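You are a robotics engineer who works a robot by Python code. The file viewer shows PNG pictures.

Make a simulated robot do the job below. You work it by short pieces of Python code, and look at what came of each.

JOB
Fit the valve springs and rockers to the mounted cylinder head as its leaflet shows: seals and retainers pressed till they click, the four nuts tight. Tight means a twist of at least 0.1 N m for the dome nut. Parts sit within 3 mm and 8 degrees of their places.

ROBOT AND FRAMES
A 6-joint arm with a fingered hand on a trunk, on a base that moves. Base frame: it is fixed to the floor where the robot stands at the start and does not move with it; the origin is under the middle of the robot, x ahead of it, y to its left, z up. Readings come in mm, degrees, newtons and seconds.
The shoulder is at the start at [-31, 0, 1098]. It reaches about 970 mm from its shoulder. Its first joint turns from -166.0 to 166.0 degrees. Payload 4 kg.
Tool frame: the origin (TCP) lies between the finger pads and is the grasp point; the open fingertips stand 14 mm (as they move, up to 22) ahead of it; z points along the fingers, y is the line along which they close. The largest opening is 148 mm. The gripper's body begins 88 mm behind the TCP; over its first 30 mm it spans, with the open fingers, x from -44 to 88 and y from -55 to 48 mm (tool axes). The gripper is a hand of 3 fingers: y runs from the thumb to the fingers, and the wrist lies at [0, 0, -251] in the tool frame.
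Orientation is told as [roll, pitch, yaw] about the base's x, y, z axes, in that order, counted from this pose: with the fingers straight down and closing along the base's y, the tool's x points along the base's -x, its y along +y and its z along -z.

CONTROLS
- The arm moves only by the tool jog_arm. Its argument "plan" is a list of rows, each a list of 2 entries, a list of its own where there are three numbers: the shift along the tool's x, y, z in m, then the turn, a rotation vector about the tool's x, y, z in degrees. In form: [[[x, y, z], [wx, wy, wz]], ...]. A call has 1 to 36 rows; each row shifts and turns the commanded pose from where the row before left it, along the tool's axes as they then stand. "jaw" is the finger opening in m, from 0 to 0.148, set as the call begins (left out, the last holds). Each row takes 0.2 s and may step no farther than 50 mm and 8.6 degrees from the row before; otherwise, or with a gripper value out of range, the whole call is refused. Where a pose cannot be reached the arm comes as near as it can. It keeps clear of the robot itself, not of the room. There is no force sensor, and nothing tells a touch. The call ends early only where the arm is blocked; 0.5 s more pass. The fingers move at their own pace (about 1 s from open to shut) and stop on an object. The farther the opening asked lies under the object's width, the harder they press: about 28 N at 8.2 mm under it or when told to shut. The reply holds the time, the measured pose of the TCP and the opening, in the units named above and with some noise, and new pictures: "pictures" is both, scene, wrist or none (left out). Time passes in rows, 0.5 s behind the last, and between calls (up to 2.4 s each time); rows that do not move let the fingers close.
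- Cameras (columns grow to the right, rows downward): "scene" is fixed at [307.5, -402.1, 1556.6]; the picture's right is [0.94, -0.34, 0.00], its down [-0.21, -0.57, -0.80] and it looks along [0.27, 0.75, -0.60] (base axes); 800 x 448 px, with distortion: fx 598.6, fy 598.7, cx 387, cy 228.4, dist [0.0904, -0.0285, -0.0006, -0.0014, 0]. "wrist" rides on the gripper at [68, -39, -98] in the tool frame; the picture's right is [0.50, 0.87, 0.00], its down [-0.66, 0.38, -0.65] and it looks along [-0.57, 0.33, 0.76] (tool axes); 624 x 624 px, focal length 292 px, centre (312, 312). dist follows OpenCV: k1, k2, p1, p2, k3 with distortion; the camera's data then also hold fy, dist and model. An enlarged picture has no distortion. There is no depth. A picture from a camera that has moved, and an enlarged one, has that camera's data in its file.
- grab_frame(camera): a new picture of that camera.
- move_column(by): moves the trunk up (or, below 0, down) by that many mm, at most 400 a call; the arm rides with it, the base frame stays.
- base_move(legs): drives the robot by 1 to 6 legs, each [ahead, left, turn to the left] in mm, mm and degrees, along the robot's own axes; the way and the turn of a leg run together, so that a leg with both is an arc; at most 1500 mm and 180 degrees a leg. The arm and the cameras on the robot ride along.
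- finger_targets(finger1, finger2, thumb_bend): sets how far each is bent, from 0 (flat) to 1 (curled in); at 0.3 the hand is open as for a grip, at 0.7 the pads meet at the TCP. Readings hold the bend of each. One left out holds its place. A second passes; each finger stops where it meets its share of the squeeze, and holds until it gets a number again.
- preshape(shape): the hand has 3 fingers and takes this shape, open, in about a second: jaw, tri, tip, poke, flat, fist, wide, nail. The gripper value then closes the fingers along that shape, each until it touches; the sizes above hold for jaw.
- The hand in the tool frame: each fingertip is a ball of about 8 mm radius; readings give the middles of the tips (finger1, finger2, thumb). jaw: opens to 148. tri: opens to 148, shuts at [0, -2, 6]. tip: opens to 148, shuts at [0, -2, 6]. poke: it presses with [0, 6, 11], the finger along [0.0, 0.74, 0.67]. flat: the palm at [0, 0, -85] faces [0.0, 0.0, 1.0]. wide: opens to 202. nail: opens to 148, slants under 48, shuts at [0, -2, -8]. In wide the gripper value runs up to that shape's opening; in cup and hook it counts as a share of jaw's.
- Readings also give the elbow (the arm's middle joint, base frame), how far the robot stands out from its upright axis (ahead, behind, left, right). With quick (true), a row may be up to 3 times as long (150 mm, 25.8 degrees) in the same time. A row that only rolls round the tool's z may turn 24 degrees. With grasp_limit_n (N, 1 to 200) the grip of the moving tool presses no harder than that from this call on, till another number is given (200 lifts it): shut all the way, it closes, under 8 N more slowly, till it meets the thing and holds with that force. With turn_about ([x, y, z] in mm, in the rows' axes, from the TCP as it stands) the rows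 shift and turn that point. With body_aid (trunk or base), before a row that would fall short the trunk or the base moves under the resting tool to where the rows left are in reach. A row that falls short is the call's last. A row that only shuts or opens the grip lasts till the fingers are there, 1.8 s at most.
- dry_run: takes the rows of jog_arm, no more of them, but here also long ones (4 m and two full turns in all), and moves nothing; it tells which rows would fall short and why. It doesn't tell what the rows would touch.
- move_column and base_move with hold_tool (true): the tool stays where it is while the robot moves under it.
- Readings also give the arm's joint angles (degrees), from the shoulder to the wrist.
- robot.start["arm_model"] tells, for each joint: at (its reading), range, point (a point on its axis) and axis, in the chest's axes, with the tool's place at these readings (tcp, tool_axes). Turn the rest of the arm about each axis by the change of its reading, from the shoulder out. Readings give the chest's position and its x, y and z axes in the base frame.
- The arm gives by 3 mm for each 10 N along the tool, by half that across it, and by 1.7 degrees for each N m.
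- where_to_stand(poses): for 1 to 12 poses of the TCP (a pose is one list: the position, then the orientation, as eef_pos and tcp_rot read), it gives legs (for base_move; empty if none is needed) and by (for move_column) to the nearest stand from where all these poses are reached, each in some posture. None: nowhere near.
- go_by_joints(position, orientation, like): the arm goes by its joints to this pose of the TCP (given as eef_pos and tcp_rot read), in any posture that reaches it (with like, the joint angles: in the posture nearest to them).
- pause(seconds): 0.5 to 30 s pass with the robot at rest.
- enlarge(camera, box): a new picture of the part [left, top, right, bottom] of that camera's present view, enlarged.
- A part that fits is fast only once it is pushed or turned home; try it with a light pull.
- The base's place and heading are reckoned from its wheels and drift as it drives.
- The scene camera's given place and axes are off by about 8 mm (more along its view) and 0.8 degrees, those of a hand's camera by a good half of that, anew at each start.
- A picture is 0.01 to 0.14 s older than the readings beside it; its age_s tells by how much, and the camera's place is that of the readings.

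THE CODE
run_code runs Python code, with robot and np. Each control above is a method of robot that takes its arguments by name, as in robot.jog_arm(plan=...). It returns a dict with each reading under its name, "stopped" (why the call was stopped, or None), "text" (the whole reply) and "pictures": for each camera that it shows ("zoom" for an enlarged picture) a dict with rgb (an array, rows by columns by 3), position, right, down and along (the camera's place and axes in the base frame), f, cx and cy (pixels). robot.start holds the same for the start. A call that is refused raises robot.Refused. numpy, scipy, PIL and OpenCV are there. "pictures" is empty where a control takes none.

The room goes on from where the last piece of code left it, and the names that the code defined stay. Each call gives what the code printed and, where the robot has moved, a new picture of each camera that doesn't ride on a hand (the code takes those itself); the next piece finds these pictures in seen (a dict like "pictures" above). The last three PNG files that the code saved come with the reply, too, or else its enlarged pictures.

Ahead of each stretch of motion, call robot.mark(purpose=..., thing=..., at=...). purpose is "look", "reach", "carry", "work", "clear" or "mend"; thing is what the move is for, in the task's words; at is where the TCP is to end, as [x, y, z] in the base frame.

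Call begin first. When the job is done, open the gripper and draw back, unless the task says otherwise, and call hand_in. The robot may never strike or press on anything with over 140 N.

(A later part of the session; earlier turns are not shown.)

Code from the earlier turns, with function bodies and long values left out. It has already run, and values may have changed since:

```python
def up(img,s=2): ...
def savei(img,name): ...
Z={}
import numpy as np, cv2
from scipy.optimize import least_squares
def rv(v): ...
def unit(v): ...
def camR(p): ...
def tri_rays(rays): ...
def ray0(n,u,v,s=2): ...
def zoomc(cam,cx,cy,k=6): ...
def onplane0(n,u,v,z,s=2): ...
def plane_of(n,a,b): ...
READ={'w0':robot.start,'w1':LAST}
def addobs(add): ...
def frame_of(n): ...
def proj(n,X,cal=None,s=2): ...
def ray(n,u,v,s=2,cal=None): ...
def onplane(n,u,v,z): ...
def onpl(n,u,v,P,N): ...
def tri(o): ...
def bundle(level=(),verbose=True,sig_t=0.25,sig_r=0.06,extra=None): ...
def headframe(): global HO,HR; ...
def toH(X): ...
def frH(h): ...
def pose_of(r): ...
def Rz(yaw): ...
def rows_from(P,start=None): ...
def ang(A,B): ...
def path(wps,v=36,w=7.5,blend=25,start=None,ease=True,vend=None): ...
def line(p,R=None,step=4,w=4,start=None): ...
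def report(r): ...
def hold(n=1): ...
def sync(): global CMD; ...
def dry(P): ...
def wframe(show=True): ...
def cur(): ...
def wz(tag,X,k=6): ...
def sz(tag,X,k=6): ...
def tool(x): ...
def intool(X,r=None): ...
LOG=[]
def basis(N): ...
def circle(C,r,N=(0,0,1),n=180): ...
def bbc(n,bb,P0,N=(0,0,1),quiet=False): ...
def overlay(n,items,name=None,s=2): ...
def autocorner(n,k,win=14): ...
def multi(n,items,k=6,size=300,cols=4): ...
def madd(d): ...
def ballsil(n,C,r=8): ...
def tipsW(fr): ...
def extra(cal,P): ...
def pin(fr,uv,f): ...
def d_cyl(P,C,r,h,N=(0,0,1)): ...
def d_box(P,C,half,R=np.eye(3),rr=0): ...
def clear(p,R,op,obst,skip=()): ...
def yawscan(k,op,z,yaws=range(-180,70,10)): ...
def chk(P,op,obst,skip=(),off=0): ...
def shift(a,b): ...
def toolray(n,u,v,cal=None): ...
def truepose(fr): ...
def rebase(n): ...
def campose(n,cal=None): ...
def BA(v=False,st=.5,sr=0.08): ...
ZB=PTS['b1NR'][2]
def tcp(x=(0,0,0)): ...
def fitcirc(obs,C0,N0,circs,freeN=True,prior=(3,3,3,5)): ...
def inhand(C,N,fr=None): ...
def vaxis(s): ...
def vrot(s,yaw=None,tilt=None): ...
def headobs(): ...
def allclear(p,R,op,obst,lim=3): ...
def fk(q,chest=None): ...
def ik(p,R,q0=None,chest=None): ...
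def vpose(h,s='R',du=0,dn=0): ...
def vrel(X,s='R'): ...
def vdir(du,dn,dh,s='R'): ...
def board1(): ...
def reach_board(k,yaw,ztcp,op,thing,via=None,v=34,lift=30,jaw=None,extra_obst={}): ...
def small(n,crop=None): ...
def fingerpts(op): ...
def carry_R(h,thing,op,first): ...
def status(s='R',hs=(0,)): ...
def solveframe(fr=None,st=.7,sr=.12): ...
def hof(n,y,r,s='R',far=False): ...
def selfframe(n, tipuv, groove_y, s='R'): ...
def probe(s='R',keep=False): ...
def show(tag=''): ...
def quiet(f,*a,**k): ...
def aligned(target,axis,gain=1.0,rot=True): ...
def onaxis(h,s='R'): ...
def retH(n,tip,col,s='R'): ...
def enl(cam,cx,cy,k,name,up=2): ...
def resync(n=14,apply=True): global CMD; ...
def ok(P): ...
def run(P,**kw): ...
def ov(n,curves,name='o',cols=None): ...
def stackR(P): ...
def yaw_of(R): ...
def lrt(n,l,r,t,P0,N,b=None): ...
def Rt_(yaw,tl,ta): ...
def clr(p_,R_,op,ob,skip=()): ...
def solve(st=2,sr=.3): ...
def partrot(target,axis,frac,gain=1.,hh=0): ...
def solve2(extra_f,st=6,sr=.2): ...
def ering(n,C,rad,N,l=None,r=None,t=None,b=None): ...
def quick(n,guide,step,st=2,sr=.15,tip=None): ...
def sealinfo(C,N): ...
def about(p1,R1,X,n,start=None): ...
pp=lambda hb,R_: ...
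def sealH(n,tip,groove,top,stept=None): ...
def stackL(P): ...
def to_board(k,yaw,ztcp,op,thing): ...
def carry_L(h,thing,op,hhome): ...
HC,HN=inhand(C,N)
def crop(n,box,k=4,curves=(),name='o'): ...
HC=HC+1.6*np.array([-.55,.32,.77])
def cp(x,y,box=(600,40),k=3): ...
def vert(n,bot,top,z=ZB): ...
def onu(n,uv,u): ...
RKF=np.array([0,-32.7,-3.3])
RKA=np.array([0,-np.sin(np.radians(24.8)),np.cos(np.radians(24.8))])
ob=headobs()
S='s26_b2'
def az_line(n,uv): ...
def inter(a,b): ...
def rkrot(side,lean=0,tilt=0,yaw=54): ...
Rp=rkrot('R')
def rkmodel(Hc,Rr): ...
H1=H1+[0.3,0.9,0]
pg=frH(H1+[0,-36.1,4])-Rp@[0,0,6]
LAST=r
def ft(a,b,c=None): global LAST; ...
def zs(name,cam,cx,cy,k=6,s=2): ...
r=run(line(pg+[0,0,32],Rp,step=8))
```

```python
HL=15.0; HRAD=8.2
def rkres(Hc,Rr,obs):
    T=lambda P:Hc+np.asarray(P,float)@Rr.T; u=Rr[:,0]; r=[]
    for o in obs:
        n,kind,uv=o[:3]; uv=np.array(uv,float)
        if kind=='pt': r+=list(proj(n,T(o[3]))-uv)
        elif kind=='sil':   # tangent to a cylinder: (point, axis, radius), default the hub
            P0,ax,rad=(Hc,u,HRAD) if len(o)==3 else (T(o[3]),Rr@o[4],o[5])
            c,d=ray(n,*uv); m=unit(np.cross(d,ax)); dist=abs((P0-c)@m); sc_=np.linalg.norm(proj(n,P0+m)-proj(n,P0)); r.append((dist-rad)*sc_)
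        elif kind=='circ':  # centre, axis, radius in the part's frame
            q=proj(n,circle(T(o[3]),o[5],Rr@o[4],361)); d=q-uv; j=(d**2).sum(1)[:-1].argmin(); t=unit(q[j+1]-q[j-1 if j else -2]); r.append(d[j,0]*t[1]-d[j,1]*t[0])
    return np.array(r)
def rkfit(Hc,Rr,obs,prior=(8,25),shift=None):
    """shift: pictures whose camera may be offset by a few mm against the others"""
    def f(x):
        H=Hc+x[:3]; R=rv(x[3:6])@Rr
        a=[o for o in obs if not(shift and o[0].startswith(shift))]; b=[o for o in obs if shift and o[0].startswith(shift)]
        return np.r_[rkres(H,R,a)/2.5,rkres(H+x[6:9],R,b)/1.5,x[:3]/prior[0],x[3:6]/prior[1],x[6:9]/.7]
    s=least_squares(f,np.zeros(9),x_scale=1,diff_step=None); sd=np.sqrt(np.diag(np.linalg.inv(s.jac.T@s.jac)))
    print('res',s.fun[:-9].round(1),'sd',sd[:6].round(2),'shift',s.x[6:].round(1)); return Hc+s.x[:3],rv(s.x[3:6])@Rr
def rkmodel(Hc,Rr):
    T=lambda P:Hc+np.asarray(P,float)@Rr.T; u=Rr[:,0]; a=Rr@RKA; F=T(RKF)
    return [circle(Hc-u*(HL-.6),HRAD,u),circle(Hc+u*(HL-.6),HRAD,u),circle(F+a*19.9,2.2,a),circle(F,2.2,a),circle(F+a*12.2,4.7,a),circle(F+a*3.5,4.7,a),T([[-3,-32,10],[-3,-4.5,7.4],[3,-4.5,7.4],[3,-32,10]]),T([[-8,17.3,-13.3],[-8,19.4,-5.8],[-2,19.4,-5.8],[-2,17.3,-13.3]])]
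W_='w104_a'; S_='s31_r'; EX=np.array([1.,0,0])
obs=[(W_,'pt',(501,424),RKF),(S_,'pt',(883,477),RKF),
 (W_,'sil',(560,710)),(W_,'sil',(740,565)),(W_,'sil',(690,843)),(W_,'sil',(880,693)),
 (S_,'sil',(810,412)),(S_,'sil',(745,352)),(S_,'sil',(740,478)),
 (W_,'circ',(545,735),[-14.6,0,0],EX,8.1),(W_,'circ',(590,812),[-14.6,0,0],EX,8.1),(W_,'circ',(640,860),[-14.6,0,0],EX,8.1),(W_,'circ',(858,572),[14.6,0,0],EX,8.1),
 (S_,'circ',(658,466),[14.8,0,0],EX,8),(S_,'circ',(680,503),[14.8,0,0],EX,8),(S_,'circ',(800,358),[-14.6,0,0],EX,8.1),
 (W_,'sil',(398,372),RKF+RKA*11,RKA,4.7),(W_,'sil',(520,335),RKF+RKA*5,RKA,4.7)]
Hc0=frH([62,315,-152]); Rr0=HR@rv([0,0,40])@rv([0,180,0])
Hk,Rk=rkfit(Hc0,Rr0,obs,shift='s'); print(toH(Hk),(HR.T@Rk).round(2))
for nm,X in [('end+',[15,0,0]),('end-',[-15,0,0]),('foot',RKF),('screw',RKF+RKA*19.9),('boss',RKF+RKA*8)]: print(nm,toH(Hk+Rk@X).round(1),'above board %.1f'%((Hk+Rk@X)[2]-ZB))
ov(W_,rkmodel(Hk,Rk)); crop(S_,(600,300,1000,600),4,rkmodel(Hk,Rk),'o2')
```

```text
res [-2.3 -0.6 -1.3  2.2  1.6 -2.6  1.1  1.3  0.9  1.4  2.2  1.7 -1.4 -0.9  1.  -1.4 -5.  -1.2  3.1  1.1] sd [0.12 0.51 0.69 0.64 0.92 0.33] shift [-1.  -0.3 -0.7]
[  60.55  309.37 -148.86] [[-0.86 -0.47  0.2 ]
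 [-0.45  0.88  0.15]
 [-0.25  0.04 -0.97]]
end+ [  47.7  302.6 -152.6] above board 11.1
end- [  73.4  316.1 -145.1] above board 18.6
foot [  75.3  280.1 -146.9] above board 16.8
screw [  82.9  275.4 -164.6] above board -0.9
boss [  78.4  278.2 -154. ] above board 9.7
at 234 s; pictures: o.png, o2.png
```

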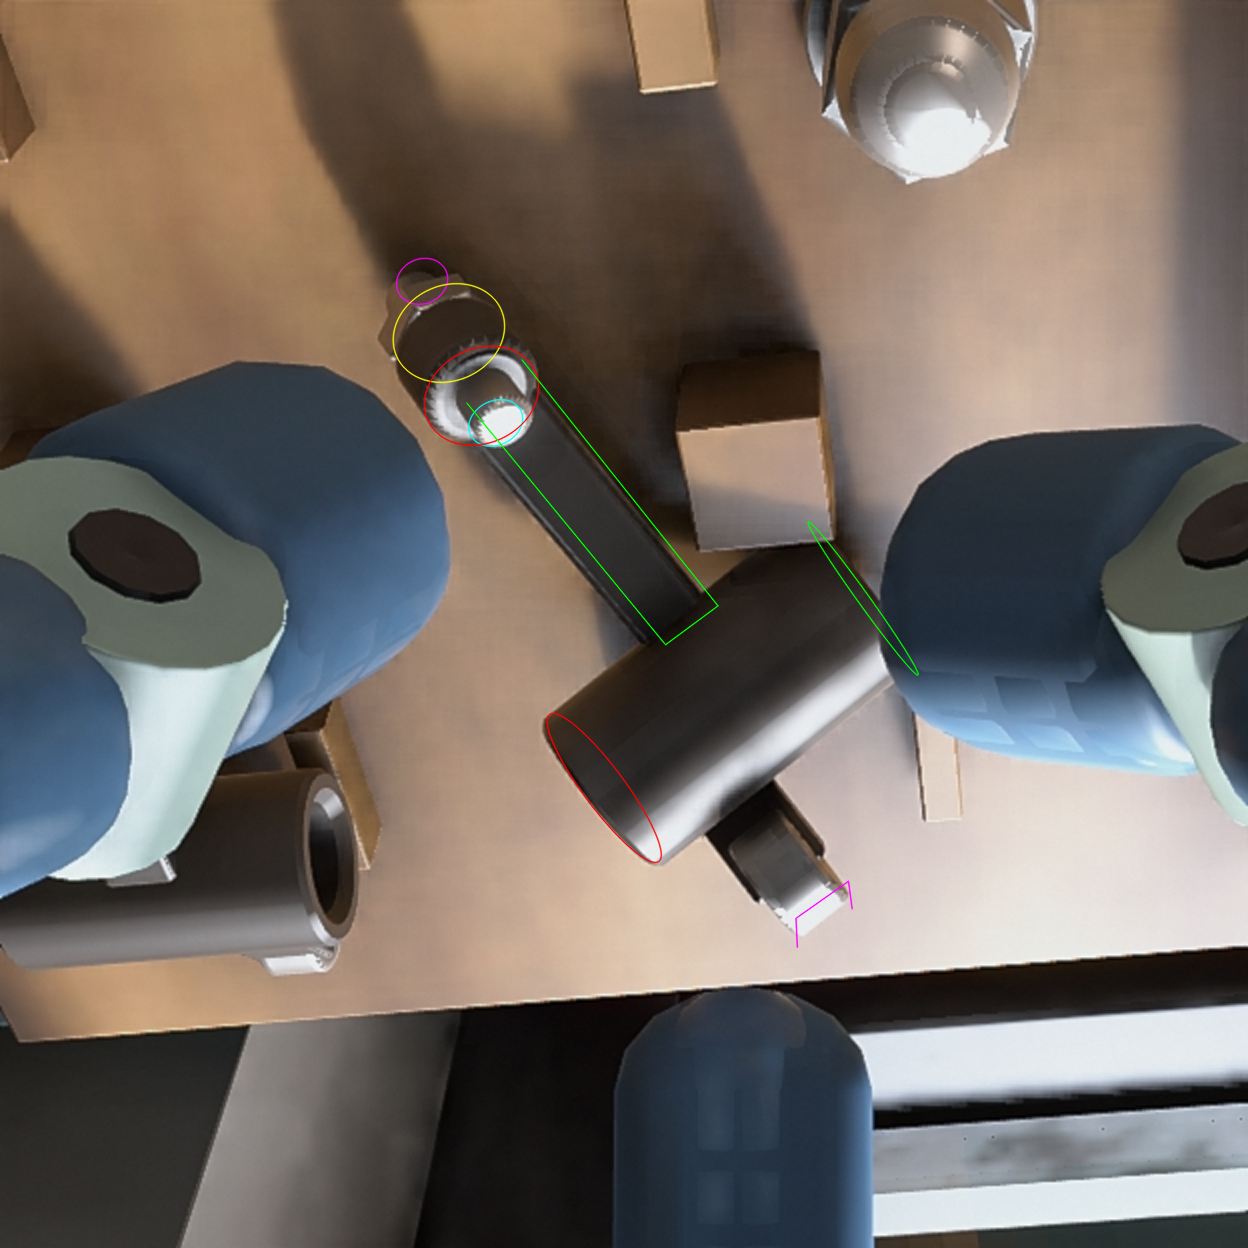

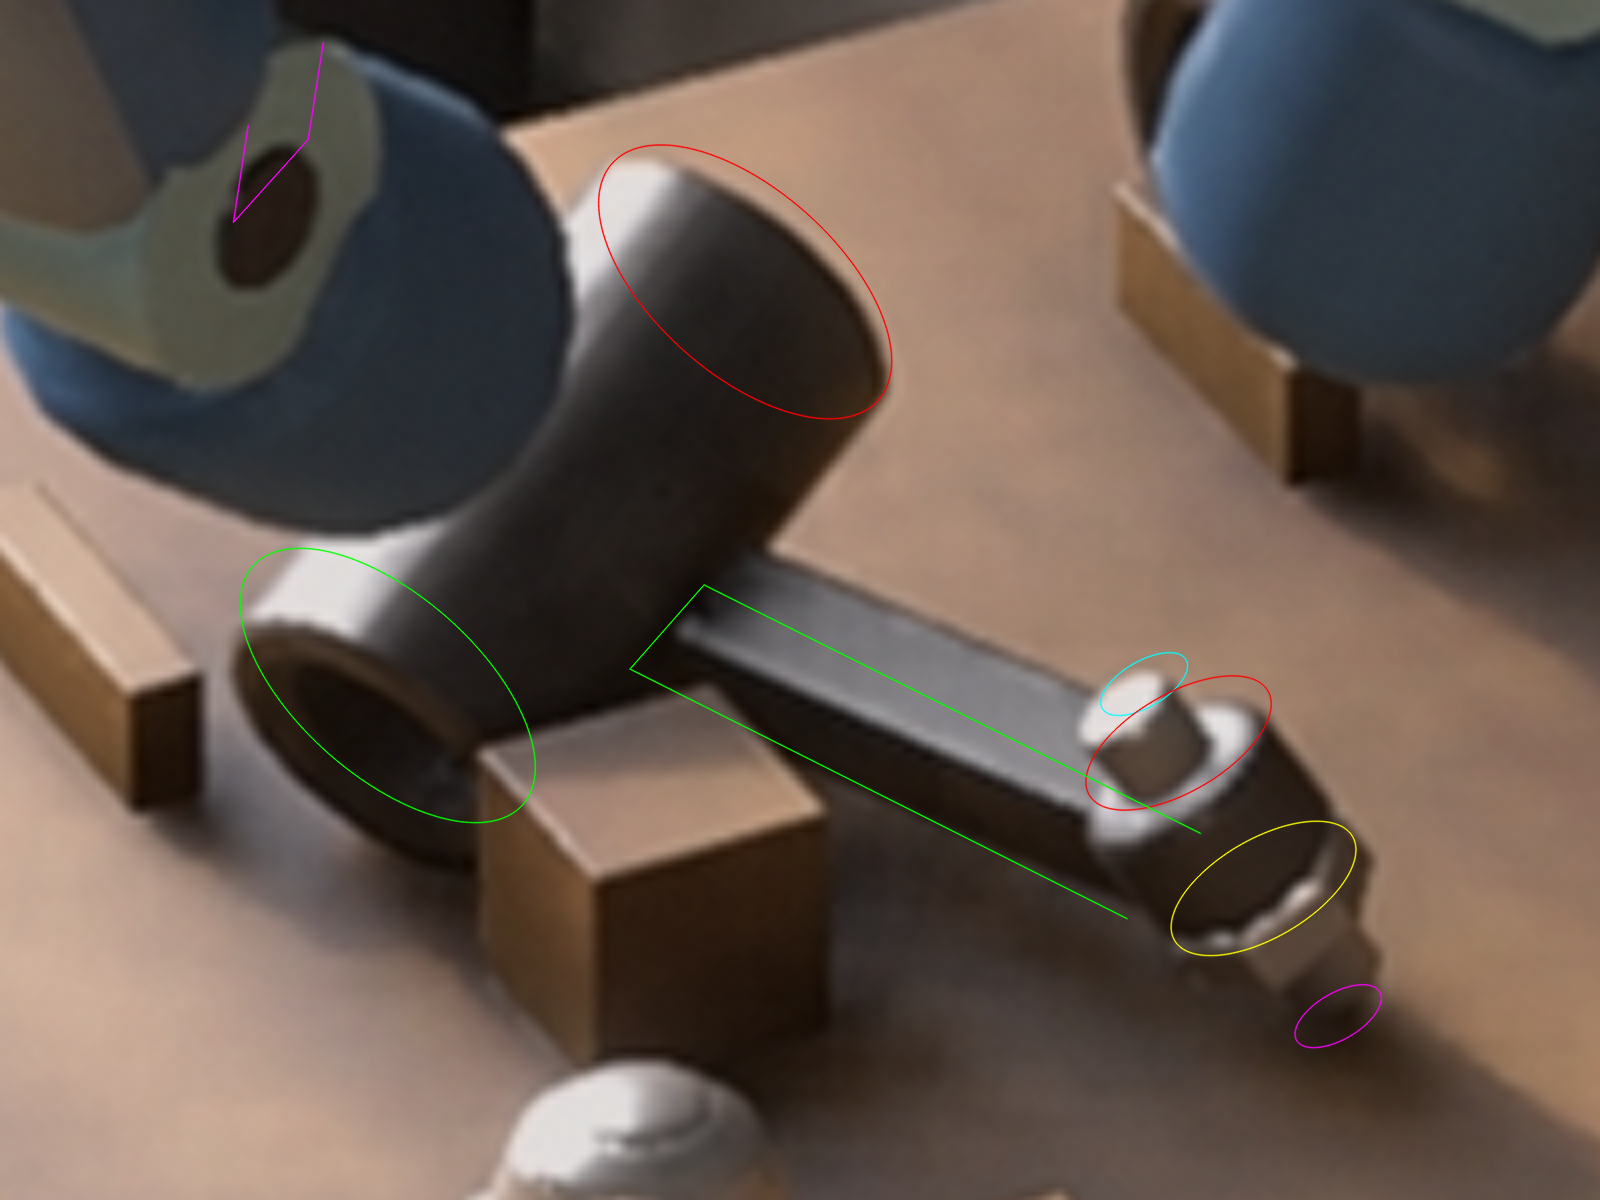

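```python
# shape from the upright pictures (rocker 1 before the slip) and the flipped ones
def fitshape():
    def build(s):
        L,rad,fv,fz,ln,av,az_,aw=s; F=np.array([0,fv,fz]); top=F+RKA*ln
        up1=[('w101_a','pt',(549,408),top),('w101_a','pt',(592,793),[aw,av,az_]),('w101_a','pt',(691,785),[-aw,av,az_]),
          ('w101_a','sil',(480,640),[0,0,0],EX,rad),('w101_a','sil',(800,616),[0,0,0],EX,rad),('w101_a','sil',(470,895),[0,0,0],EX,rad),('w101_a','sil',(850,868),[0,0,0],EX,rad),
          ('w101_a','circ',(400,740),[L,0,0],EX,rad-.7),('w101_a','circ',(877,740),[-L,0,0],EX,rad-.7)]
        up2=[('w97_rk','pt',(245,680),top),('w97_rk','pt',(736,665),[-aw,av,az_]),('w97_rk','sil',(680,535),[0,0,0],EX,rad),('w97_rk','sil',(886,668),[0,0,0],EX,rad),('w97_rk','sil',(830,780),[0,0,0],EX,rad),
          ('w97_rk','circ',(800,425),[-L,0,0],EX,rad-.7),('w97_rk','circ',(850,528),[-L,0,0],EX,rad-.7),('w97_rk','pt',(838,477),[-L,0,0])]
        sc1=[('s0_b2','pt',cp(712,625),top),('s0_b2','pt',cp(400,447),[-aw,av,az_]),('s0_b2','pt',cp(489,418),[aw,av,az_]),('s0_b2','sil',cp(380,352),[0,0,0],EX,rad),('s0_b2','sil',cp(400,632),[0,0,0],EX,rad),
          ('s0_b2','circ',cp(140,505),[-L,0,0],EX,rad-.7),('s0_b2','circ',cp(692,490),[L-.7,0,0],EX,rad)]
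        fw=[(W_,'pt',(501,424),F),(W_,'sil',(560,710),[0,0,0],EX,rad),(W_,'sil',(740,565),[0,0,0],EX,rad),(W_,'sil',(690,843),[0,0,0],EX,rad),(W_,'sil',(880,693),[0,0,0],EX,rad),
          (W_,'circ',(590,812),[-L,0,0],EX,rad-.7),(W_,'circ',(858,572),[L,0,0],EX,rad-.7),(W_,'sil',(398,372),F+RKA*11,RKA,4.8),(W_,'sil',(520,335),F+RKA*5,RKA,4.8),(W_,'sil',(388,297),F+RKA*18,RKA,2.4)]
        c2_=lambda x,y:cp(x,y,(600,300),4)
        fs=[(S_,'pt',c2_(1122,705),F),(S_,'sil',c2_(840,455),[0,0,0],EX,rad),(S_,'sil',c2_(585,195),[0,0,0],EX,rad),(S_,'sil',c2_(290,565),[0,0,0],EX,rad),
          (S_,'circ',c2_(232,670),[L,0,0],EX,rad-.7),(S_,'circ',c2_(400,850),[L,0,0],EX,rad-.7),(S_,'circ',c2_(800,245),[-L+.7,0,0],EX,rad),(S_,'sil',c2_(1378,960),F+RKA*18,RKA,2.4)]
        return up1,up2,sc1,fw,fs
    s0=np.array([15,8.2,-32.7,-3.3,19.9,-4.5,7.2,3])
    def f(x):
        g=build(s0+x[:8]); Hu=frH(H1)+x[8:11]; Ru=rv(x[11:14])@HR; Hf=Hk+x[14:17]; Rf=rv(x[17:20])@Rk
        low=(Hf+Rf@[s0[0]+x[0]-.7,0,0])[2]-(s0[1]+x[1])*np.sqrt(1-Rf[2,0]**2)-ZB
        return np.r_[rkres(Hu+x[20:23],Ru,g[0])/2,rkres(Hu+x[23:26],Ru,g[1])/2,rkres(Hu+x[26:29],Ru,g[2]),rkres(Hf+x[29:32],Rf,g[3])/2,rkres(Hf+x[26:29],Rf,g[4]),x[:8]/1.5,x[8:11]/2,x[11:14]/.5,x[20:32]/1.,low/1.]
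    s=least_squares(f,np.zeros(32)); print('shape',(s0+s.x[:8]).round(2),'shifts',s.x[20:].reshape(4,3).round(1).tolist(),'rms',s.fun.std().round(2)); print(s.fun.round(1))
    return s0+s.x[:8],Hk+s.x[14:17],rv(s.x[17:20])@Rk,s.x
sh_,Hk2,Rk2,xx=fitshape(); print(toH(Hk2),(HR.T@Rk2).round(2),'upright',toH(frH(H1)+xx[8:11]))
```

```text
shape [ 15.22   8.39 -32.94  -3.16  18.47  -4.09   6.45   3.17] shifts [[0.1, 0.6, 1.1], [0.9, -0.4, -0.3], [-0.7, -0.1, -0.6], [-0.3, -0.1, 0.6]] rms 0.82
[ 0.3  0.2 -0.6 -1.6 -0.5 -1.1  0.7  0.6 -0.2 -0.8  0.  -0.6 -0.2  0.7  1.5  1.5 -1.   0.8  0.8 -1.6 -2.8  0.6  0.1  0.2  0.7 -0.4 -1.4  0.9 -0.1  0.7 -0.
 -0.3 -1.1  1.4 -0.6 -1.6  0.1  0.1 -1.4  1.7 -0.2  0.1  1.5 -1.6  0.4 -0.2 -0.9  0.1 -1.3  0.3 -0.3 -0.4  0.7  0.1  0.1 -0.2  0.1 -1.   0.3 -0.5  0.1  0.1
 -0.1  0.3 -0.2  0.6  0.4  0.1  0.6  1.1  0.9 -0.4 -0.3 -0.7 -0.1 -0.6 -0.3 -0.1  0.6  0.7]
[  61.    309.77 -150.31] [[-0.84 -0.45  0.3 ]
 [-0.43  0.89  0.14]
 [-0.33 -0.01 -0.94]] upright [  56.58  323.89 -148.31]
at 234 s; pictures: none, as the robot has not moved
```

```python
HL=15.1; HRAD=8.35; RKF=np.array([0,-32.9,-3.2]); RKL=18.6
def rkparts():
    Ra=rv([-5.5,0,0]); Rp_=rv([-40,0,0])
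    return {'hub':lambda P:d_cyl(P,[-HL,0,0],HRAD,2*HL,[1,0,0]),'arm':lambda P:d_box(P,[0,-19,5.1],[3.1,15,3.1],Ra),
     'boss':lambda P:d_cyl(P,RKF+RKA*3.5,4.8,8.3,RKA),'nut':lambda P:d_cyl(P,RKF+RKA*11.8,4.4,2.8,RKA),'screw':lambda P:d_cyl(P,RKF,2.3,RKL,RKA),'pad':lambda P:d_box(P,[-5,11.5,-6],[3.1,9,3.5],Rp_)}
def finger(f,r):
    az=np.radians([30,150,270][f]); e=np.array([np.cos(az),np.sin(az),0]); z=np.array([0,0,1.])
    s=np.interp(r,[8,26,82],[14,9.5,-6]) if f==2 else np.interp(r,[8,26,82],[18,16,-6])
    J=[e*r+z*6,e*(r+s)+z*(6-np.sqrt(22.3**2-s*s)),e*np.interp(r,[8,26,82],[46,54,65])+z*np.interp(r,[8,26,82],[-38,-40.5,-48]),e*36+z*-95]
    P=[];RR=[]
    for a,b,r0,r1 in zip(J[:-1],J[1:],[8,9,10.5],[9,10.5,11]):
        t=np.linspace(0,1,12)[:,None]; P.append(a+(b-a)*t); RR.append(r0+(r1-r0)*t[:,0])
    return np.vstack(P),np.concatenate(RR)
def contacts(p,R,r0=26):
    """p,R: tool in the rocker's frame"""
    out=[]; parts=rkparts()
    for f in range(3):
        for r in np.arange(r0,6,-.1):
            Q,RR=finger(f,r); Q=p+Q[:12]@R.T; ds={k:(g(Q)-RR[:12]) for k,g in parts.items()}; k=min(ds,key=lambda k:ds[k].min())
            if ds[k].min()<0: break
        i=ds[k].argmin(); nrm=np.array([(parts[k](Q[i:i+1]+e*.01)-parts[k](Q[i:i+1]))[0]/.01 for e in np.eye(3)])
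        near={kk:round(float(v.min()),1) for kk,v in ds.items() if kk!=k and v.min()<2.5}
        out.append((round(r,1),k,i,(Q[i]-nrm*RR[i]).round(1),nrm.round(2),near))
    return out
def headclear(p,R,rs,side='R',lim=4,pitch=0):
    B=(HR if side=='R' else HR@rv([0,0,180]))@rv([-pitch,0,0]); Hc=frH([0,-23 if side=='R' else 23,-26.5]); o=[]
    for f in range(3):
        Q,RR=finger(f,rs[f]); Q=Hc+(p+Q@R.T)@B.T
        for k,g in ob.items():
            d=g(Q)-RR
            if d.min()<lim: o.append('%s f%d.%d %.1f'%(k,f,d.argmin()//12,d.min()))
    return o
def show(name,ball,R):
    p=np.array(ball,float)-R@[0,0,6]; c=contacts(p,R); print(name)
    for x in c: print('   ',x)
    rs=[x[0] for x in c]; print('    head',headclear(p,R,rs),'| open+3',headclear(p,R,[r+3 for r in rs]),'| pitched 8',headclear(p,R,[r+3 for r in rs],pitch=8))
# thumb azimuth = yaw-90
show('E thumb -u',[3.7,-28.5,5],Rz(270))
show('E thumb +u',[-3.7,-28.5,5],Rz(90))
show('E thumb -u tilt8',[3.7,-28.5,4.5],rv([8,0,0])@Rz(270))
show("A' thumb out",RKF+RKA*9.5,rv([25,0,0])@Rz(0))
```

```text
E thumb -u
    (np.float64(26.0), 'hub', np.int64(0), array([ 8.7, -6. ,  5. ]), array([1., 0., 0.]), {})
    (np.float64(16.0), 'boss', np.int64(0), array([  4.4, -39.4,   6.4]), array([ 0.92, -0.37, -0.17]), {'nut': 0.4, 'screw': 2.5})
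    (np.float64(14.8), 'arm', np.int64(0), array([ -3.1, -28.5,   5. ]), array([-1.,  0.,  0.]), {'boss': 0.6})
    head ['towerFR f0.0 3.0', 'bossFR f0.0 -8.4', 'cradleFR f0.0 1.9', 'wall1 f0.0 0.2', 'towerNR f2.0 1.8', 'studNR f2.1 1.6', 'stackR f2.0 -1.3'] | open+3 ['towerFR f0.0 3.1', 'bossFR f0.0 -10.2', 'cradleFR f0.0 2.8', 'wall1 f0.0 -0.3', 'towerNR f2.0 0.1', 'studNR f2.1 0.8', 'stackR f2.0 -0.2'] | pitched 8 ['towerFR f0.0 3.5', 'bossFR f0.0 -10.2', 'cradleFR f0.0 3.4', 'wall1 f0.0 -0.8', 'towerNR f2.0 1.3', 'studNR f2.1 -0.2', 'stackR f2.0 3.2']
E thumb +u
    (np.float64(16.0), 'boss', np.int64(0), array([ -4.4, -39.4,   6.4]), array([-0.92, -0.37, -0.17]), {'nut': 0.4, 'screw': 2.5})
    (np.float64(26.0), 'hub', np.int64(0), array([-8.7, -6. ,  5. ]), array([-1.,  0.,  0.]), {})
    (np.float64(14.8), 'arm', np.int64(0), array([  3.1, -28.5,   5. ]), array([1., 0., 0.]), {'boss': 0.6})
    head ['towerNR f1.0 3.0', 'bossNR f1.0 -8.4', 'cradleNR f1.0 1.9', 'wall-1 f1.0 0.2', 'towerFR f2.0 1.8', 'studFR f2.1 1.6', 'stackR f2.0 -1.4'] | open+3 ['towerNR f1.0 3.1', 'bossNR f1.0 -10.2', 'cradleNR f1.0 2.8', 'wall-1 f1.0 -0.3', 'towerFR f2.0 0.1', 'studFR f2.1 0.8', 'stackR f2.0 -0.3'] | pitched 8 ['towerNR f1.0 3.5', 'bossNR f1.0 -10.2', 'cradleNR f1.0 3.4', 'wall-1 f1.0 -0.8', 'towerFR f2.0 1.3', 'studFR f2.1 -0.2', 'stackR f2.0 3.1']
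E thumb -u tilt8
    (np.float64(26.0), 'hub', np.int64(0), array([10.8, -2.8,  3.4]), array([ 0.73, -0.43,  0.53]), {})
    (np.float64(15.5), 'boss', np.int64(0), array([  4.3, -38.6,   4.1]), array([ 0.9 , -0.4 , -0.18]), {'nut': 0.8, 'screw': 2.5})
    (np.float64(14.8), 'arm', np.int64(0), array([ -3.1, -28.5,   4.5]), array([-1.,  0.,  0.]), {'boss': 0.4})
    head ['towerFR f0.0 2.5', 'bossFR f0.0 -6.4', 'wall1 f0.0 2.1', 'stackR f1.0 1.9', 'towerNR f2.0 2.3', 'stackR f2.0 -1.8'] | open+3 ['towerFR f0.0 2.8', 'bossFR f0.0 -7.4', 'wall1 f0.0 1.5', 'stackR f1.0 3.2', 'towerNR f2.0 0.7', 'studNR f2.1 3.6', 'stackR f2.0 -0.6'] | pitched 8 ['towerFR f0.0 3.6', 'bossFR f0.0 -7.4', 'wall1 f0.0 1.3', 'towerNR f2.0 1.5', 'studNR f2.1 1.7', 'stackR f2.0 2.8']
A' thumb out
    (np.float64(12.8), 'arm', np.int64(0), array([ -3.1, -31.1,   8.1]), array([-1.,  0.,  0.]), {'boss': -0.0, 'nut': 0.7, 'screw': 2.5})
    (np.float64(12.8), 'arm', np.int64(0), array([  3.1, -31.1,   8.1]), array([1., 0., 0.]), {'boss': -0.0, 'nut': 0.7, 'screw': 2.5})
    (np.float64(12.8), 'boss', np.int64(0), array([ -0. , -41.2,   3.4]), array([ 0.  , -0.91, -0.42]), {'nut': 0.7, 'screw': 2.5})
    head ['towerNR f0.0 1.6', 'studNR f0.1 2.8', 'stackR f0.0 2.4', 'towerFR f1.0 1.6', 'studFR f1.1 2.8', 'stackR f1.0 2.4', 'stackR f2.0 2.3'] | open+3 ['towerNR f0.0 0.2', 'studNR f0.1 0.9', 'stackR f0.0 3.2', 'towerFR f1.0 0.2', 'studFR f1.1 0.9', 'stackR f1.0 3.1', 'stackR f2.0 3.0'] | pitched 8 ['towerNR f0.0 1.8', 'studNR f0.0 -1.1', 'towerFR f1.0 1.8', 'studFR f1.0 -1.1']
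at 234 s; pictures: none, as the robot has not moved
```

```python
print(HC,HN)
B_='w97_b'; C_='w97_c'
for nm,o in {'nutA':{B_:(1010,600),'w100':(655,405),S:(800,415)},'nutB':{B_:(795,1022),'w100':(245,358),S:(1277,338)},'sh1head':{'w100':(930,205),S:(588,636)}}.items():
    X=tri(o); X=X[0] if isinstance(X,tuple) else X; print(nm,toH(X).round(1),X[2]-ZB)
for nm,uv,h in [('nutA',(999,561),1),('nutB',(793,980),1),('nutC',(516,332),1),('nutD',(434,738),1),('wash1',(514,535),2.5),('wash2',(529,905),2.5),('blkE',(502,170),6),('blk',(788,225),6),('bar1a',(650,632),6),('bar1b',(980,682),6),('bar2a',(615,912),6)]:
    print(nm,toH(onplane(B_,*uv,ZB+h)).round(1))
print('bar2b',toH(onplane('w100',358,420,ZB+6)).round(1))
print('sh1',toH(onplane(B_,905,130,ZB+6.5)).round(1),toH(onplane(B_,716,785,ZB+13)).round(1))
print('sh2',toH(onplane('w97',935,122,ZB+6.5)).round(1),toH(onplane('s27_b3',683,596,ZB+4.5)).round(1))
print('board',[toH(onplane('w97',*uv,ZB)).round(0) for uv in [(1126,100),(836,638),(446,5),(456,500)]])
```

```text
[-0.3  -0.42  8.22] [ 0.    0.01 -1.  ]
nutA [  39.9  259.  -146.8] 16.86608368014049
nutB [ 126.7  240.8 -146.7] 17.02286922077417
sh1head [ -17.1  228.7 -156.5] 7.2375183090749715
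nutA [  40.5  258.6 -162.7]
nutB [ 128.5  241.1 -162.7]
nutC [  19.4  179.4 -162.7]
nutD [  87.4  169.6 -162.7]
wash1 [  48.8  181.2 -161.2]
wash2 [ 118.4  188.5 -161.2]
blkE [  -1.8  176.6 -157.7]
blk [  -1.9  216.  -157.7]
bar1a [  59.6  204.4 -157.7]
bar1b [  59.1  259.9 -157.7]
bar2a [ 114.9  204.7 -157.7]
bar2b [ 113.2  260.2 -157.7]
sh1 [ -15.6  229.3 -157.2] [  81.7  218.8 -150.7]
sh2 [ -62.3  299.1 -157.2] [ -74.1  199.8 -159.2]
board [array([ -78.,  358., -164.]), array([ 151.,  360., -164.]), array([ -62.,  150., -164.]), array([  99.,  150., -164.])]
at 234 s; pictures: none, as the robot has not moved
```

```python
def b2obs(skip=()):
    H=lambda f:(lambda P:f(toH(P))); z0=-163.7; o={}
    o['board2']=H(lambda P:d_box(P,[36.5,254.5,z0-9.3],[114.5,104.5,9.3]))
    for k,(u,v) in dict(nutA=(40.2,258.8),nutB=(127.7,241),nutC=(19.4,179.4),nutD=(87.4,169.6)).items(): o[k]=H(lambda P,u=u,v=v:d_cyl(P,[u,v,z0],8.6,22))
    for k,(u,v) in dict(wash1=(48.8,181.2),wash2=(118.4,188.5)).items(): o[k]=H(lambda P,u=u,v=v:d_cyl(P,[u,v,z0],7.5,2.5))
    for k,(u,v) in dict(blkE=(-1.8,176.6),blk=(-1.9,216)).items(): o[k]=H(lambda P,u=u,v=v:d_box(P,[u,v,z0+3],[5,5,3]))
    for k,u in dict(bar1=59.3,bar2=114).items(): o[k]=H(lambda P,u=u:d_box(P,[u,232,z0+3],[2.6,28,3]))
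    for i,u in enumerate((56.4,116.4)):
        o['adjblk%d'%(i+1)]=H(lambda P,u=u:d_box(P,[u,290.6,z0+5.75],[5.9,5.9,5.75]))
        for s in (-1,1): o['hubblk%d%+d'%(i+1,s)]=H(lambda P,u=u+13.2*s:d_box(P,[u,323.5,z0+3.2],[1.8,8.9,3.2]))
    for i,v in enumerate((324.6,279.5,234.6,189.4)): o['peg%d'%(i+1)]=H(lambda P,v=v:d_cyl(P,[-51.6,v,z0],3.2,5))
    o['plate']=H(lambda P:d_box(P,[-5,300,z0+9.5],[15.5,51.5,9.5]))
    for k,(a,b) in dict(shaft1=([-17,229.3,-157],[83,218.7,-150.5]),shaft2=([-62,301,-157.2],[-74,200,-159.2])).items():
        a=np.array(a);b=np.array(b); o[k]=H(lambda P,a=a,b=b:d_cyl(P,a,5.5,np.linalg.norm(b-a),unit(b-a)))
    o['wall']=H(lambda P:d_box(P,[330,465,0],[200,100,400]))
    o['table']=lambda P:P[:,2]-801
    return {k:v for k,v in o.items() if k not in skip}
def rkobs(Hc,Rr):
    parts=rkparts(); return lambda P:np.min([g((P-Hc)@Rr) for g in parts.values()],0)
robot.mark(purpose='reach',thing='second rocker',at=frH([116.5,287,-138]).round().tolist())
r=robot.preshape(shape='jaw'); LAST=r; SHAPE='jaw'; print(r['fingertips'],r['eef_pos'])
H2=np.array([116.4,323.6,-148.8])
Rg=HR@rv([24.8,0,0])@Rz(0); pg=frH(H2+RKF+RKA*9.5)-Rg@[0,0,6]; ph=pg-Rg@[0,0,24]
o2=dict(ob); o2.update(b2obs()); o2['rk1']=rkobs(Hk2,Rk2); o2['rk2']=rkobs(frH(H2),HR)
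P=path([(ph,Rg)],v=20,w=7); chk(P,24,o2); chk(P[:3],148,o2); print(len(P),ph,pg, allclear(pg,Rg,24,o2,5))
```

```text
[[70.2, 41.9, 5.2], [-69.8, 39.7, 6.3], [0.4, -81.4, 6.9]] [639.2, 624.7, 877.2]
rows 11 least clearance (8.8, 'nutB:f2.0', 10)
rows 3 least clearance (13.0, 'nutB:f2.0', 2)
11 [701.64 620.53 867.16] [700.17 630.49 845.38] ['board2:f2.0 3.9', 'nutB:f2.1 -2.8', 'bar2:f2.0 1.6']
at 235 s; pictures: scene
```

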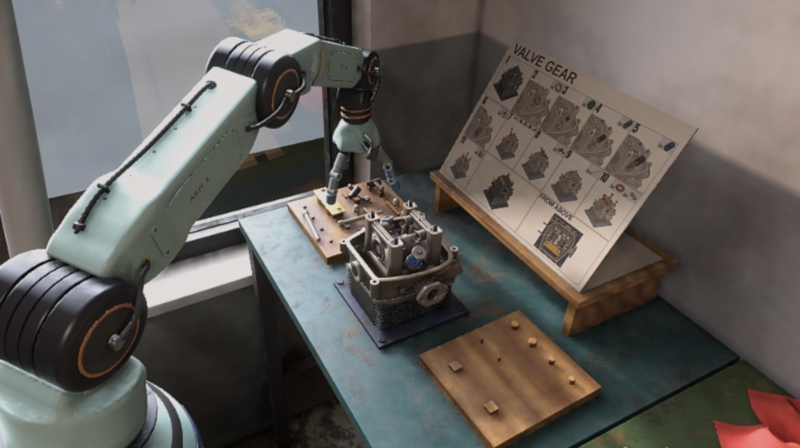

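```python
def nutcurves(C):
    z=np.array([0,0,1.]); return [circle(C,8.6,z),circle(C+z*1.5,8.6,z),circle(C+z*12,7.5,z),circle(C+z*16,6.2,z),C+z*22]
crop(S,(700,280,1400,560),2,nutcurves(frH([127.7,241,-163.7]))+nutcurves(frH([40.2,258.8,-163.7])))
def d_nut(P,c): return np.minimum(d_cyl(P,c,7.6,12),np.minimum(d_cyl(P,c,6.3,15.5),np.linalg.norm(P-np.array(c)-[0,0,15.5],axis=1)-6.3))
_b2=b2obs
NUTS=dict(nutA=(40.2,258.8),nutB=(127.7,241),nutC=(19.4,179.4),nutD=(87.4,169.6))
def b2obs(skip=()):
    o=_b2(skip)
    for k,(u,v) in NUTS.items():
        if k in o: o[k]=lambda P,u=u,v=v:d_nut(toH(P),[u,v,-163.7])
    return o
o2.update(b2obs())
for tilt in (24.8,20):
  for op in (9.6,18,22):
    Rg=HR@rv([tilt,0,0])@Rz(0); pg=frH(H2+RKF+RKA*9.5)-Rg@[0,0,6]; print(tilt,op,allclear(pg,Rg,op,o2,5))
```

```text
24.8 9.6 ['nutB:f2.1 3.8', 'adjblk2:f2.0 2.2', 'rk2:f1.0 -0.0']
24.8 18 ['nutB:f2.1 2.5', 'bar2:f2.0 4.0', 'rk2:f0.0 3.6']
24.8 22 ['board2:f2.0 4.4', 'nutB:f2.1 1.9', 'bar2:f2.0 2.4']
20 9.6 ['adjblk2:f2.0 3.0', 'rk2:f2.0 -0.0']
20 18 ['rk2:f0.0 3.6']
20 22 ['nutB:f2.1 4.4', 'bar2:f2.0 3.6']
at 235 s; pictures: o.png
```

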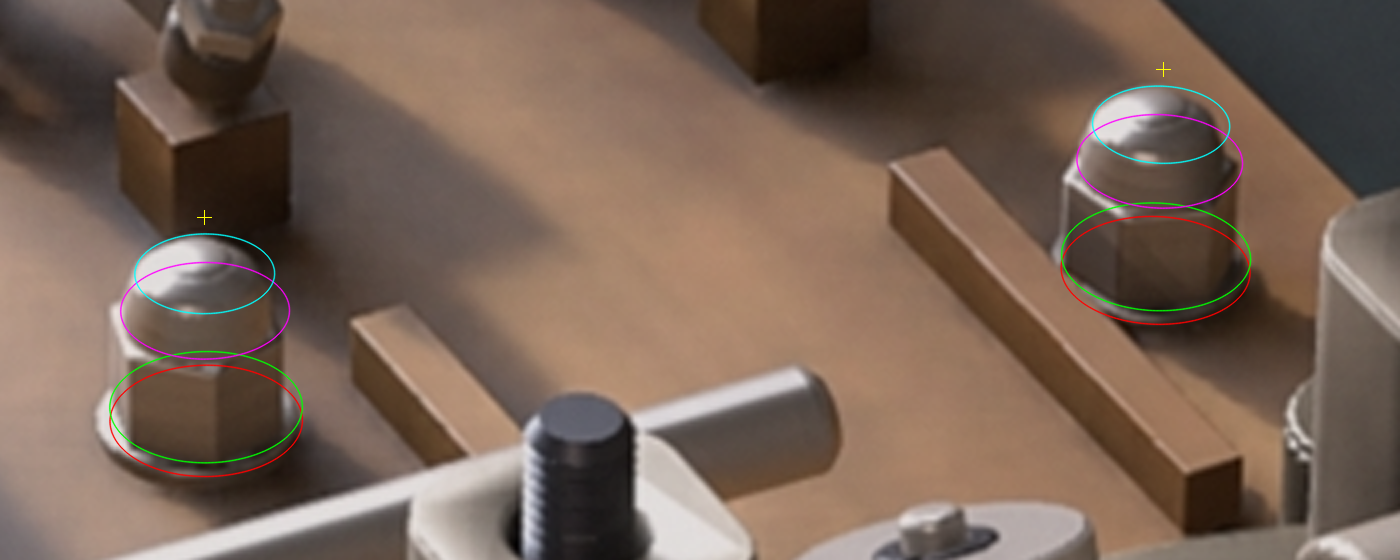

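```python
def d_nut(P,c): return np.minimum(d_cyl(P,c,7.8,10.5),np.minimum(d_cyl(P,c,6.5,13),np.linalg.norm(P-np.array(c)-[0,0,13],axis=1)-6.5))
Rg=HR@rv([24.8,0,0])@Rz(0); pg=frH(H2+RKF+RKA*9.5)-Rg@[0,0,6]; ph=pg-Rg@[0,0,20]
P=path([(ph+[0,0,10],Rg@rv([3,0,0])@np.eye(3)),(ph,Rg)],v=20,w=7,blend=8) if False else path([(ph,Rg)],v=20,w=7)
chk(P,20,o2)
r=run(P,jaw=0.020,grasp_limit_n=10); print(r['shape'],r['fingertips']); wframe(False); wz('a',frH(H2+[0,-25,5]),3.5); sz('r',frH(H2+[0,-25,10]),6)
```

```text
rows 11 least clearance (8.0, 'rk2:f1.0', 8)
t 238.0 pos [699.8 620.9 863.3] rot [24.5, 0.1, 8.3] grip 20.0 | meas-cmd (tool) [ 1.77 -1.04 -0.22] [0.3  0.04 0.16] stopped None
jaw [[10.5, 6.9, 3.8], [-12.2, 6.6, 3.7], [-0.5, -16.9, 5.0]]
frame w105
s32_r
at 238 s; pictures: scene, w105_a.png, s32_r.png
```

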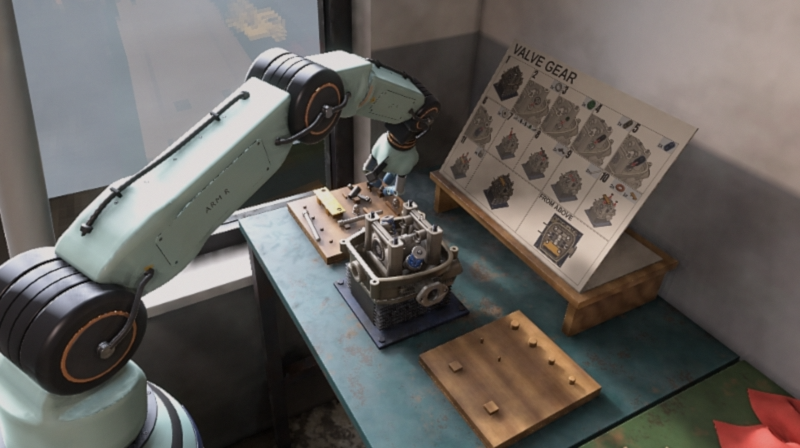

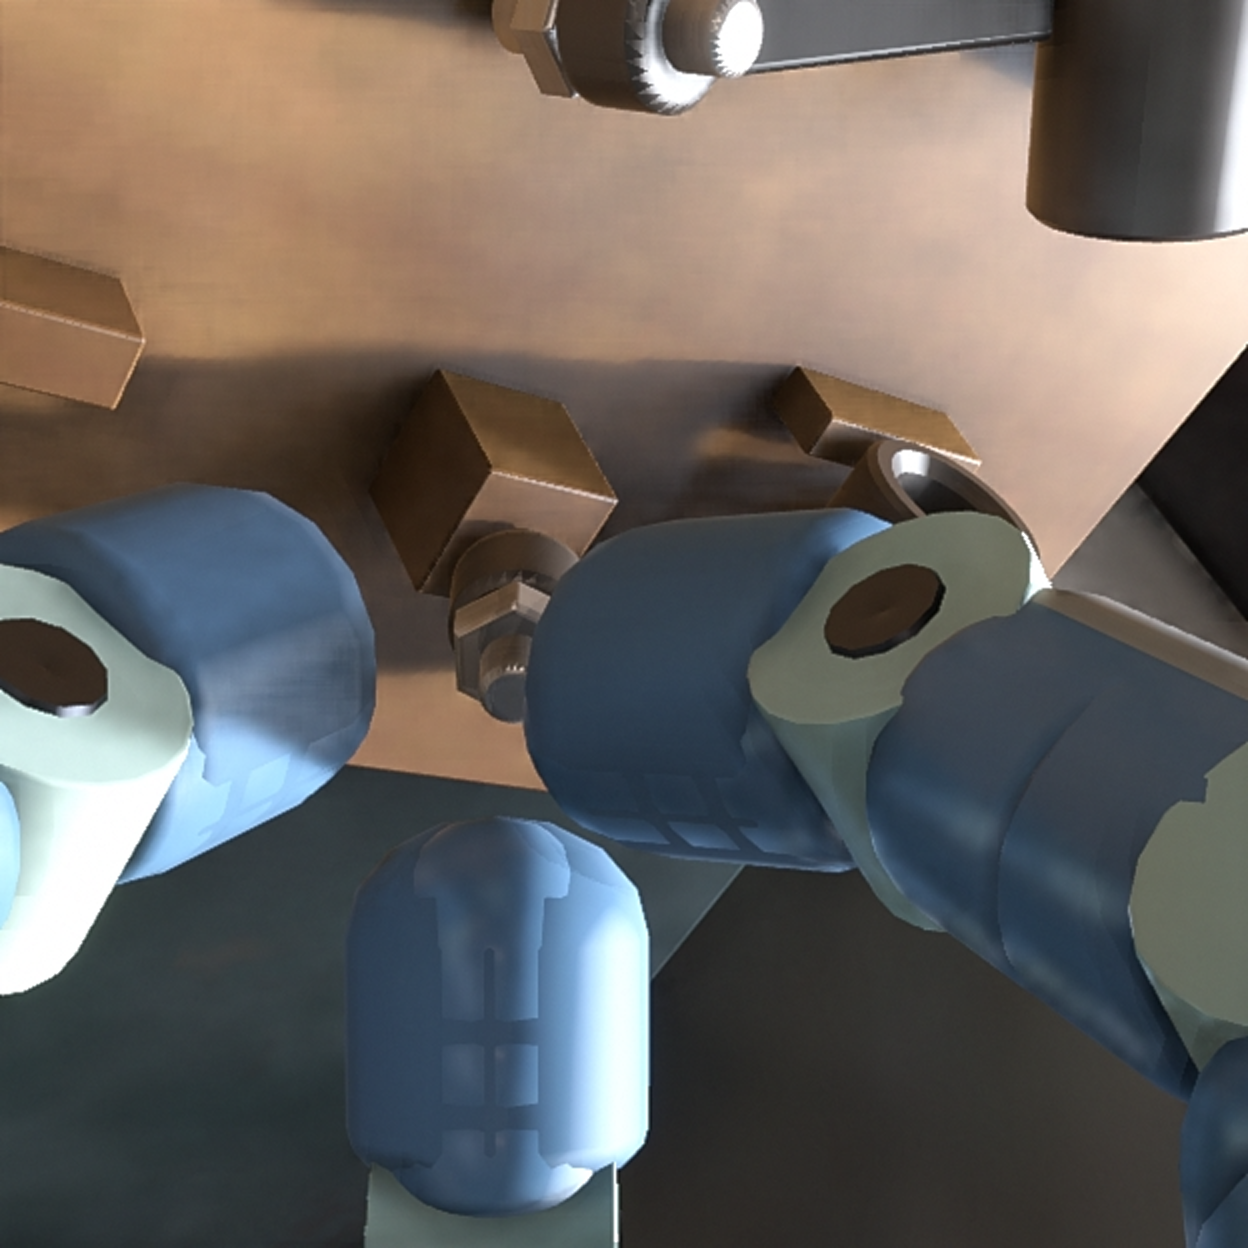

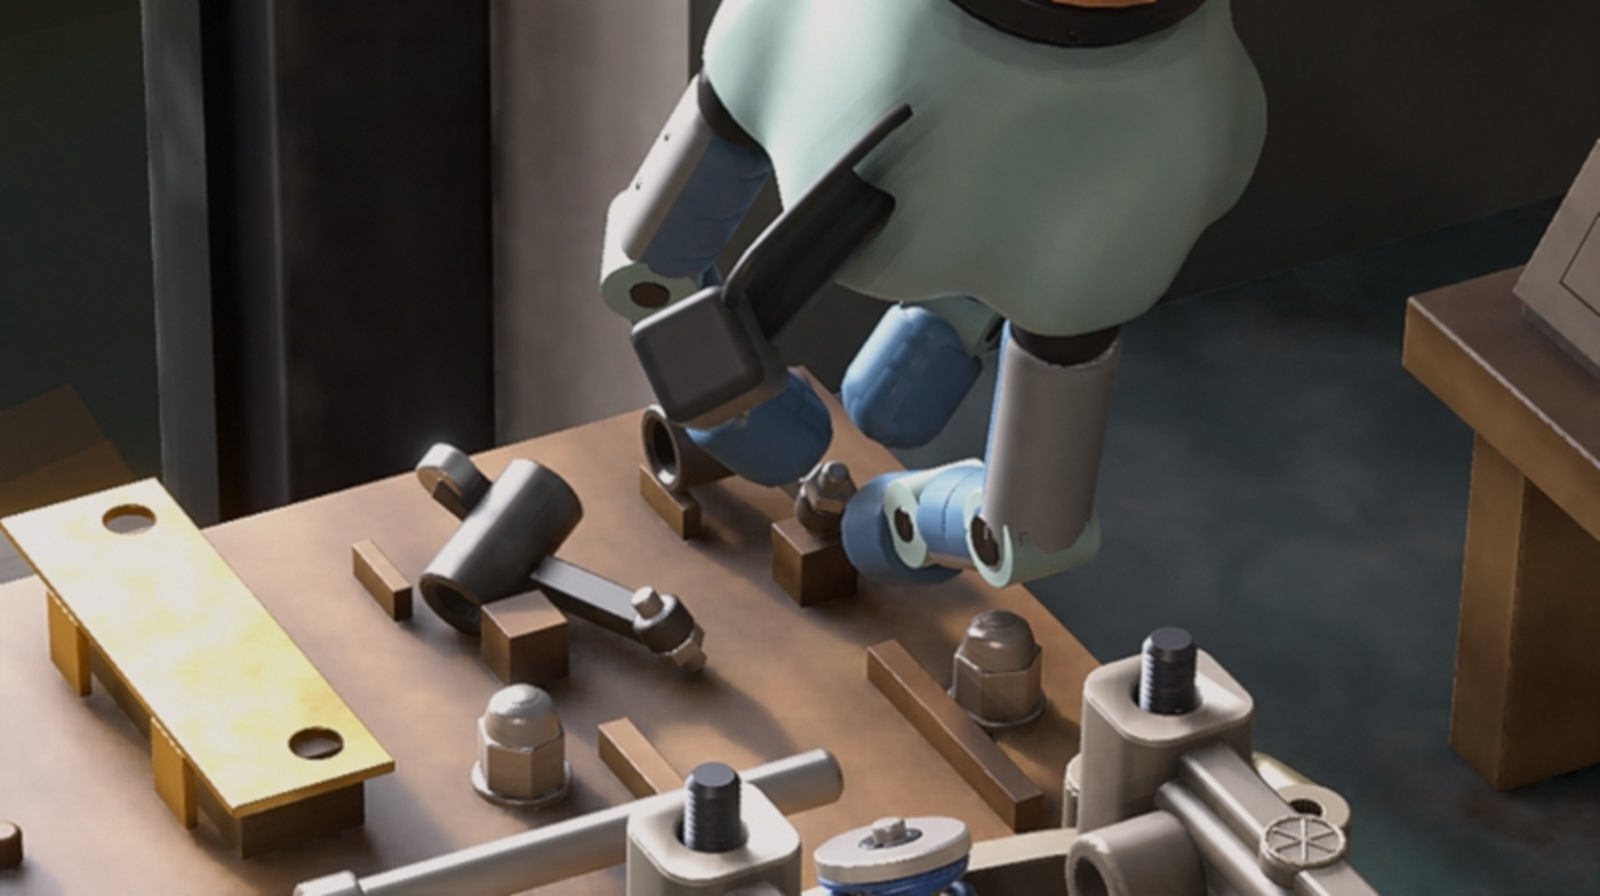

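```python
print(LAST['text'])
print(type(LOG),len(LOG)); print(LOG[-1] if LOG else None)
for k,v in READ.items():
    if isinstance(v,dict) and v.get('shape')!='nail': print(k,v.get('shape'),v.get('grip_width'),v.get('bend'),v.get('fingertips'))
```

```text
time_s: 238.0
eef_pos: [699.8, 620.9, 863.3]
tcp_rot: [24.5, 0.1, 8.3]
grip_width: 20.0
shape: jaw
bend: [0.68, 0.68, 0.64]
fingertips: [[10.5, 6.9, 3.8], [-12.2, 6.6, 3.7], [-0.5, -16.9, 5.0]]
joint angles: [-35.0, 57.1, 0.0, 54.7, 21.6, 51.8, -76.1]
elbow: [456.0, 326.7, 1225.4]
joints allow a turn about the tool's z of: [250.0, -90.0]
trunk travel left (down, up): [-250.0, 67.0]
robot x, y, heading: [194.4, 128.7, 0.2]
stands out: [581.0, 293.0, 514.0, 260.0]
chest position: [132.8, 131.9, 1103.8]
chest axes: [[0.988, 0.0039, -0.1542], [-0.0039, 1.0, 0.0], [0.1542, 0.0006, 0.988]]
<class 'list'> 127
((array([701.4 , 622.19, 863.53]), array([[-0.99, -0.13, -0.06],
       [-0.15,  0.9 ,  0.41],
       [ 0.  ,  0.42, -0.91]])), [699.8, 620.9, 863.3], [24.5, 0.1, 8.3], 20.0)
w0 jaw 147.9 [0.3, 0.3, 0.3] [[70.6, 41.5, 5.8], [-71.6, 41.4, 5.8], [0.5, -82.3, 5.9]]
w1 jaw 147.9 [0.3, 0.3, 0.3] [[70.6, 41.5, 5.8], [-71.6, 41.4, 5.8], [0.5, -82.3, 5.9]]
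w3 jaw 35.5 [0.61, 0.6, 0.61] [[22.5, 13.2, 5.6], [-22.3, 13.1, 6.0], [0.7, -25.4, 5.6]]
w4 jaw 36.0 [0.61, 0.6, 0.6] [[22.5, 13.2, 5.6], [-21.5, 13.4, 5.9], [0.0, -25.2, 6.0]]
w5 jaw 35.6 [0.6, 0.6, 0.6] [[22.5, 13.2, 5.6], [-23.0, 12.8, 5.3], [-0.5, -25.8, 6.6]]
w6 jaw 17.5 [0.67, 0.67, 0.66] [[14.0, 6.7, 4.9], [-12.4, 6.6, 5.2], [0.1, -13.9, 5.3]]
w7 jaw 17.5 [0.67, 0.67, 0.66] [[14.0, 6.5, 3.5], [-12.4, 6.6, 5.2], [0.1, -13.9, 5.3]]
w8 jaw 17.5 [0.67, 0.67, 0.66] [[14.0, 6.5, 3.5], [-12.4, 6.6, 5.2], [0.1, -13.9, 5.3]]
w9 jaw 17.4 [0.67, 0.67, 0.66] [[14.0, 6.5, 3.5], [-12.4, 6.6, 5.2], [0.1, -13.9, 5.3]]
w10 jaw 22.6 [0.63, 0.63, 0.64] [[17.3, 9.6, 6.3], [-18.1, 10.8, 6.3], [0.2, -20.0, 6.1]]
w11 jaw 22.6 [0.63, 0.63, 0.64] [[17.3, 9.6, 6.3], [-18.1, 10.8, 6.3], [0.2, -20.0, 6.1]]
w12 jaw 0.2 [0.7, 0.7, 0.7] [[4.9, 2.6, 6.3], [-6.0, 2.5, 6.0], [-0.1, -6.2, 6.6]]
w47 jaw 38.9 [0.62, 0.62, 0.59] [[21.6, 11.3, 5.4], [-20.2, 11.7, 5.1], [0.2, -26.6, 5.4]]
w48 jaw 17.8 [0.67, 0.67, 0.66] [[12.9, 6.5, 5.1], [-12.9, 6.5, 4.6], [0.1, -12.5, 3.9]]
w49 jaw 17.1 [0.67, 0.67, 0.66] [[12.9, 6.5, 5.1], [-12.9, 6.5, 4.6], [0.1, -12.5, 3.9]]
w50 jaw 16.0 [0.67, 0.67, 0.66] [[12.9, 6.5, 5.1], [-12.2, 6.5, 5.2], [0.0, -14.3, 4.9]]
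w51 jaw 16.0 [0.67, 0.67, 0.66] [[12.9, 6.5, 5.1], [-12.2, 6.5, 5.2], [0.0, -14.3, 4.9]]
w52 jaw 15.9 [0.67, 0.67, 0.66] [[12.9, 6.5, 5.1], [-12.2, 6.5, 5.2], [0.0, -14.3, 4.9]]
w53 jaw 23.6 [0.64, 0.63, 0.64] [[18.6, 9.3, 6.5], [-18.3, 9.8, 6.3], [-0.4, -19.8, 5.2]]
w98 fingers 11.3 [0.69, 0.56, 0.63] [[15.4, 8.5, -5.0], [-32.2, 18.9, -3.3], [-0.4, -11.8, -6.0]]
w99 fingers 6.6 [0.7, 0.54, 0.64] [[13.1, 8.2, -3.9], [-34.4, 20.1, -2.5], [0.9, -8.8, -6.9]]
w100 fingers 24.1 [0.62, 0.43, 0.62] [[20.5, 11.6, 6.1], [-50.0, 28.5, 5.6], [0.5, -22.9, 6.7]]
w101 fingers 24.5 [0.62, 0.43, 0.62] [[20.5, 11.6, 6.1], [-50.0, 28.5, 5.6], [0.5, -22.9, 6.7]]
w102 fingers 2.7 [0.66, 0.47, 0.7] [[12.3, 8.1, 7.9], [-43.8, 26.7, 6.6], [0.1, -5.4, 4.3]]
w103 fingers 0.0 [0.69, 0.53, 0.7] [[7.9, 3.2, 6.6], [-35.0, 20.3, 5.3], [0.1, -5.9, 3.9]]
w104 fingers 29.4 [0.64, 0.56, 0.59] [[17.5, 9.5, 5.1], [-30.1, 16.9, 6.5], [-0.3, -30.4, 6.9]]
w105 jaw 20.0 [0.68, 0.68, 0.64] [[10.5, 6.9, 3.8], [-12.2, 6.6, 3.7], [-0.5, -16.9, 5.0]]
at 238 s; pictures: none, as the robot has not moved
```

```python
def rkmodel(Hc,Rr):
    T=lambda P:Hc+np.asarray(P,float)@Rr.T; u=Rr[:,0]; a=Rr@RKA; F=T(RKF)
    return [circle(Hc-u*HL,HRAD-.7,u),circle(Hc+u*HL,HRAD-.7,u),circle(F+a*RKL,2.2,a),circle(F,2.2,a),circle(F+a*11.8,4.8,a),circle(F+a*3.5,4.8,a),T([[-3.1,-32,9.3],[-3.1,-4.2,6.7],[3.1,-4.2,6.7],[3.1,-32,9.3]]),circle(T([-8,15.5,-9.5]),4.2,u),circle(T([-2,15.5,-9.5]),4.2,u)]
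def boxc(c,h):
    c=np.array(c,float); s=[(-1,-1),(1,-1),(1,1),(-1,1),(-1,-1)]
    return [frH(np.array([c+[a*h[0],b*h[1],z*h[2]] for a,b in s])) for z in (1,-1)]
n=cur()+'_a'
ov(n,rkmodel(frH(H2),HR)+boxc([116.4,290.6,-163.7+5.75],[5.9,5.9,5.75])+rkmodel(Hk2,Rk2))
pt,Rt=truepose(cur()); tips=[pt+Rt@np.array(t) for t in LAST['fingertips']]; cs=Z['s32_r']['position']
crop('s32_r',(600,280,1100,640),3,rkmodel(frH(H2),HR)+[circle(t,8,unit(t-np.array(cs))) for t in tips],'o2')
```

```text
at 238 s; pictures: o.png, o2.png
```

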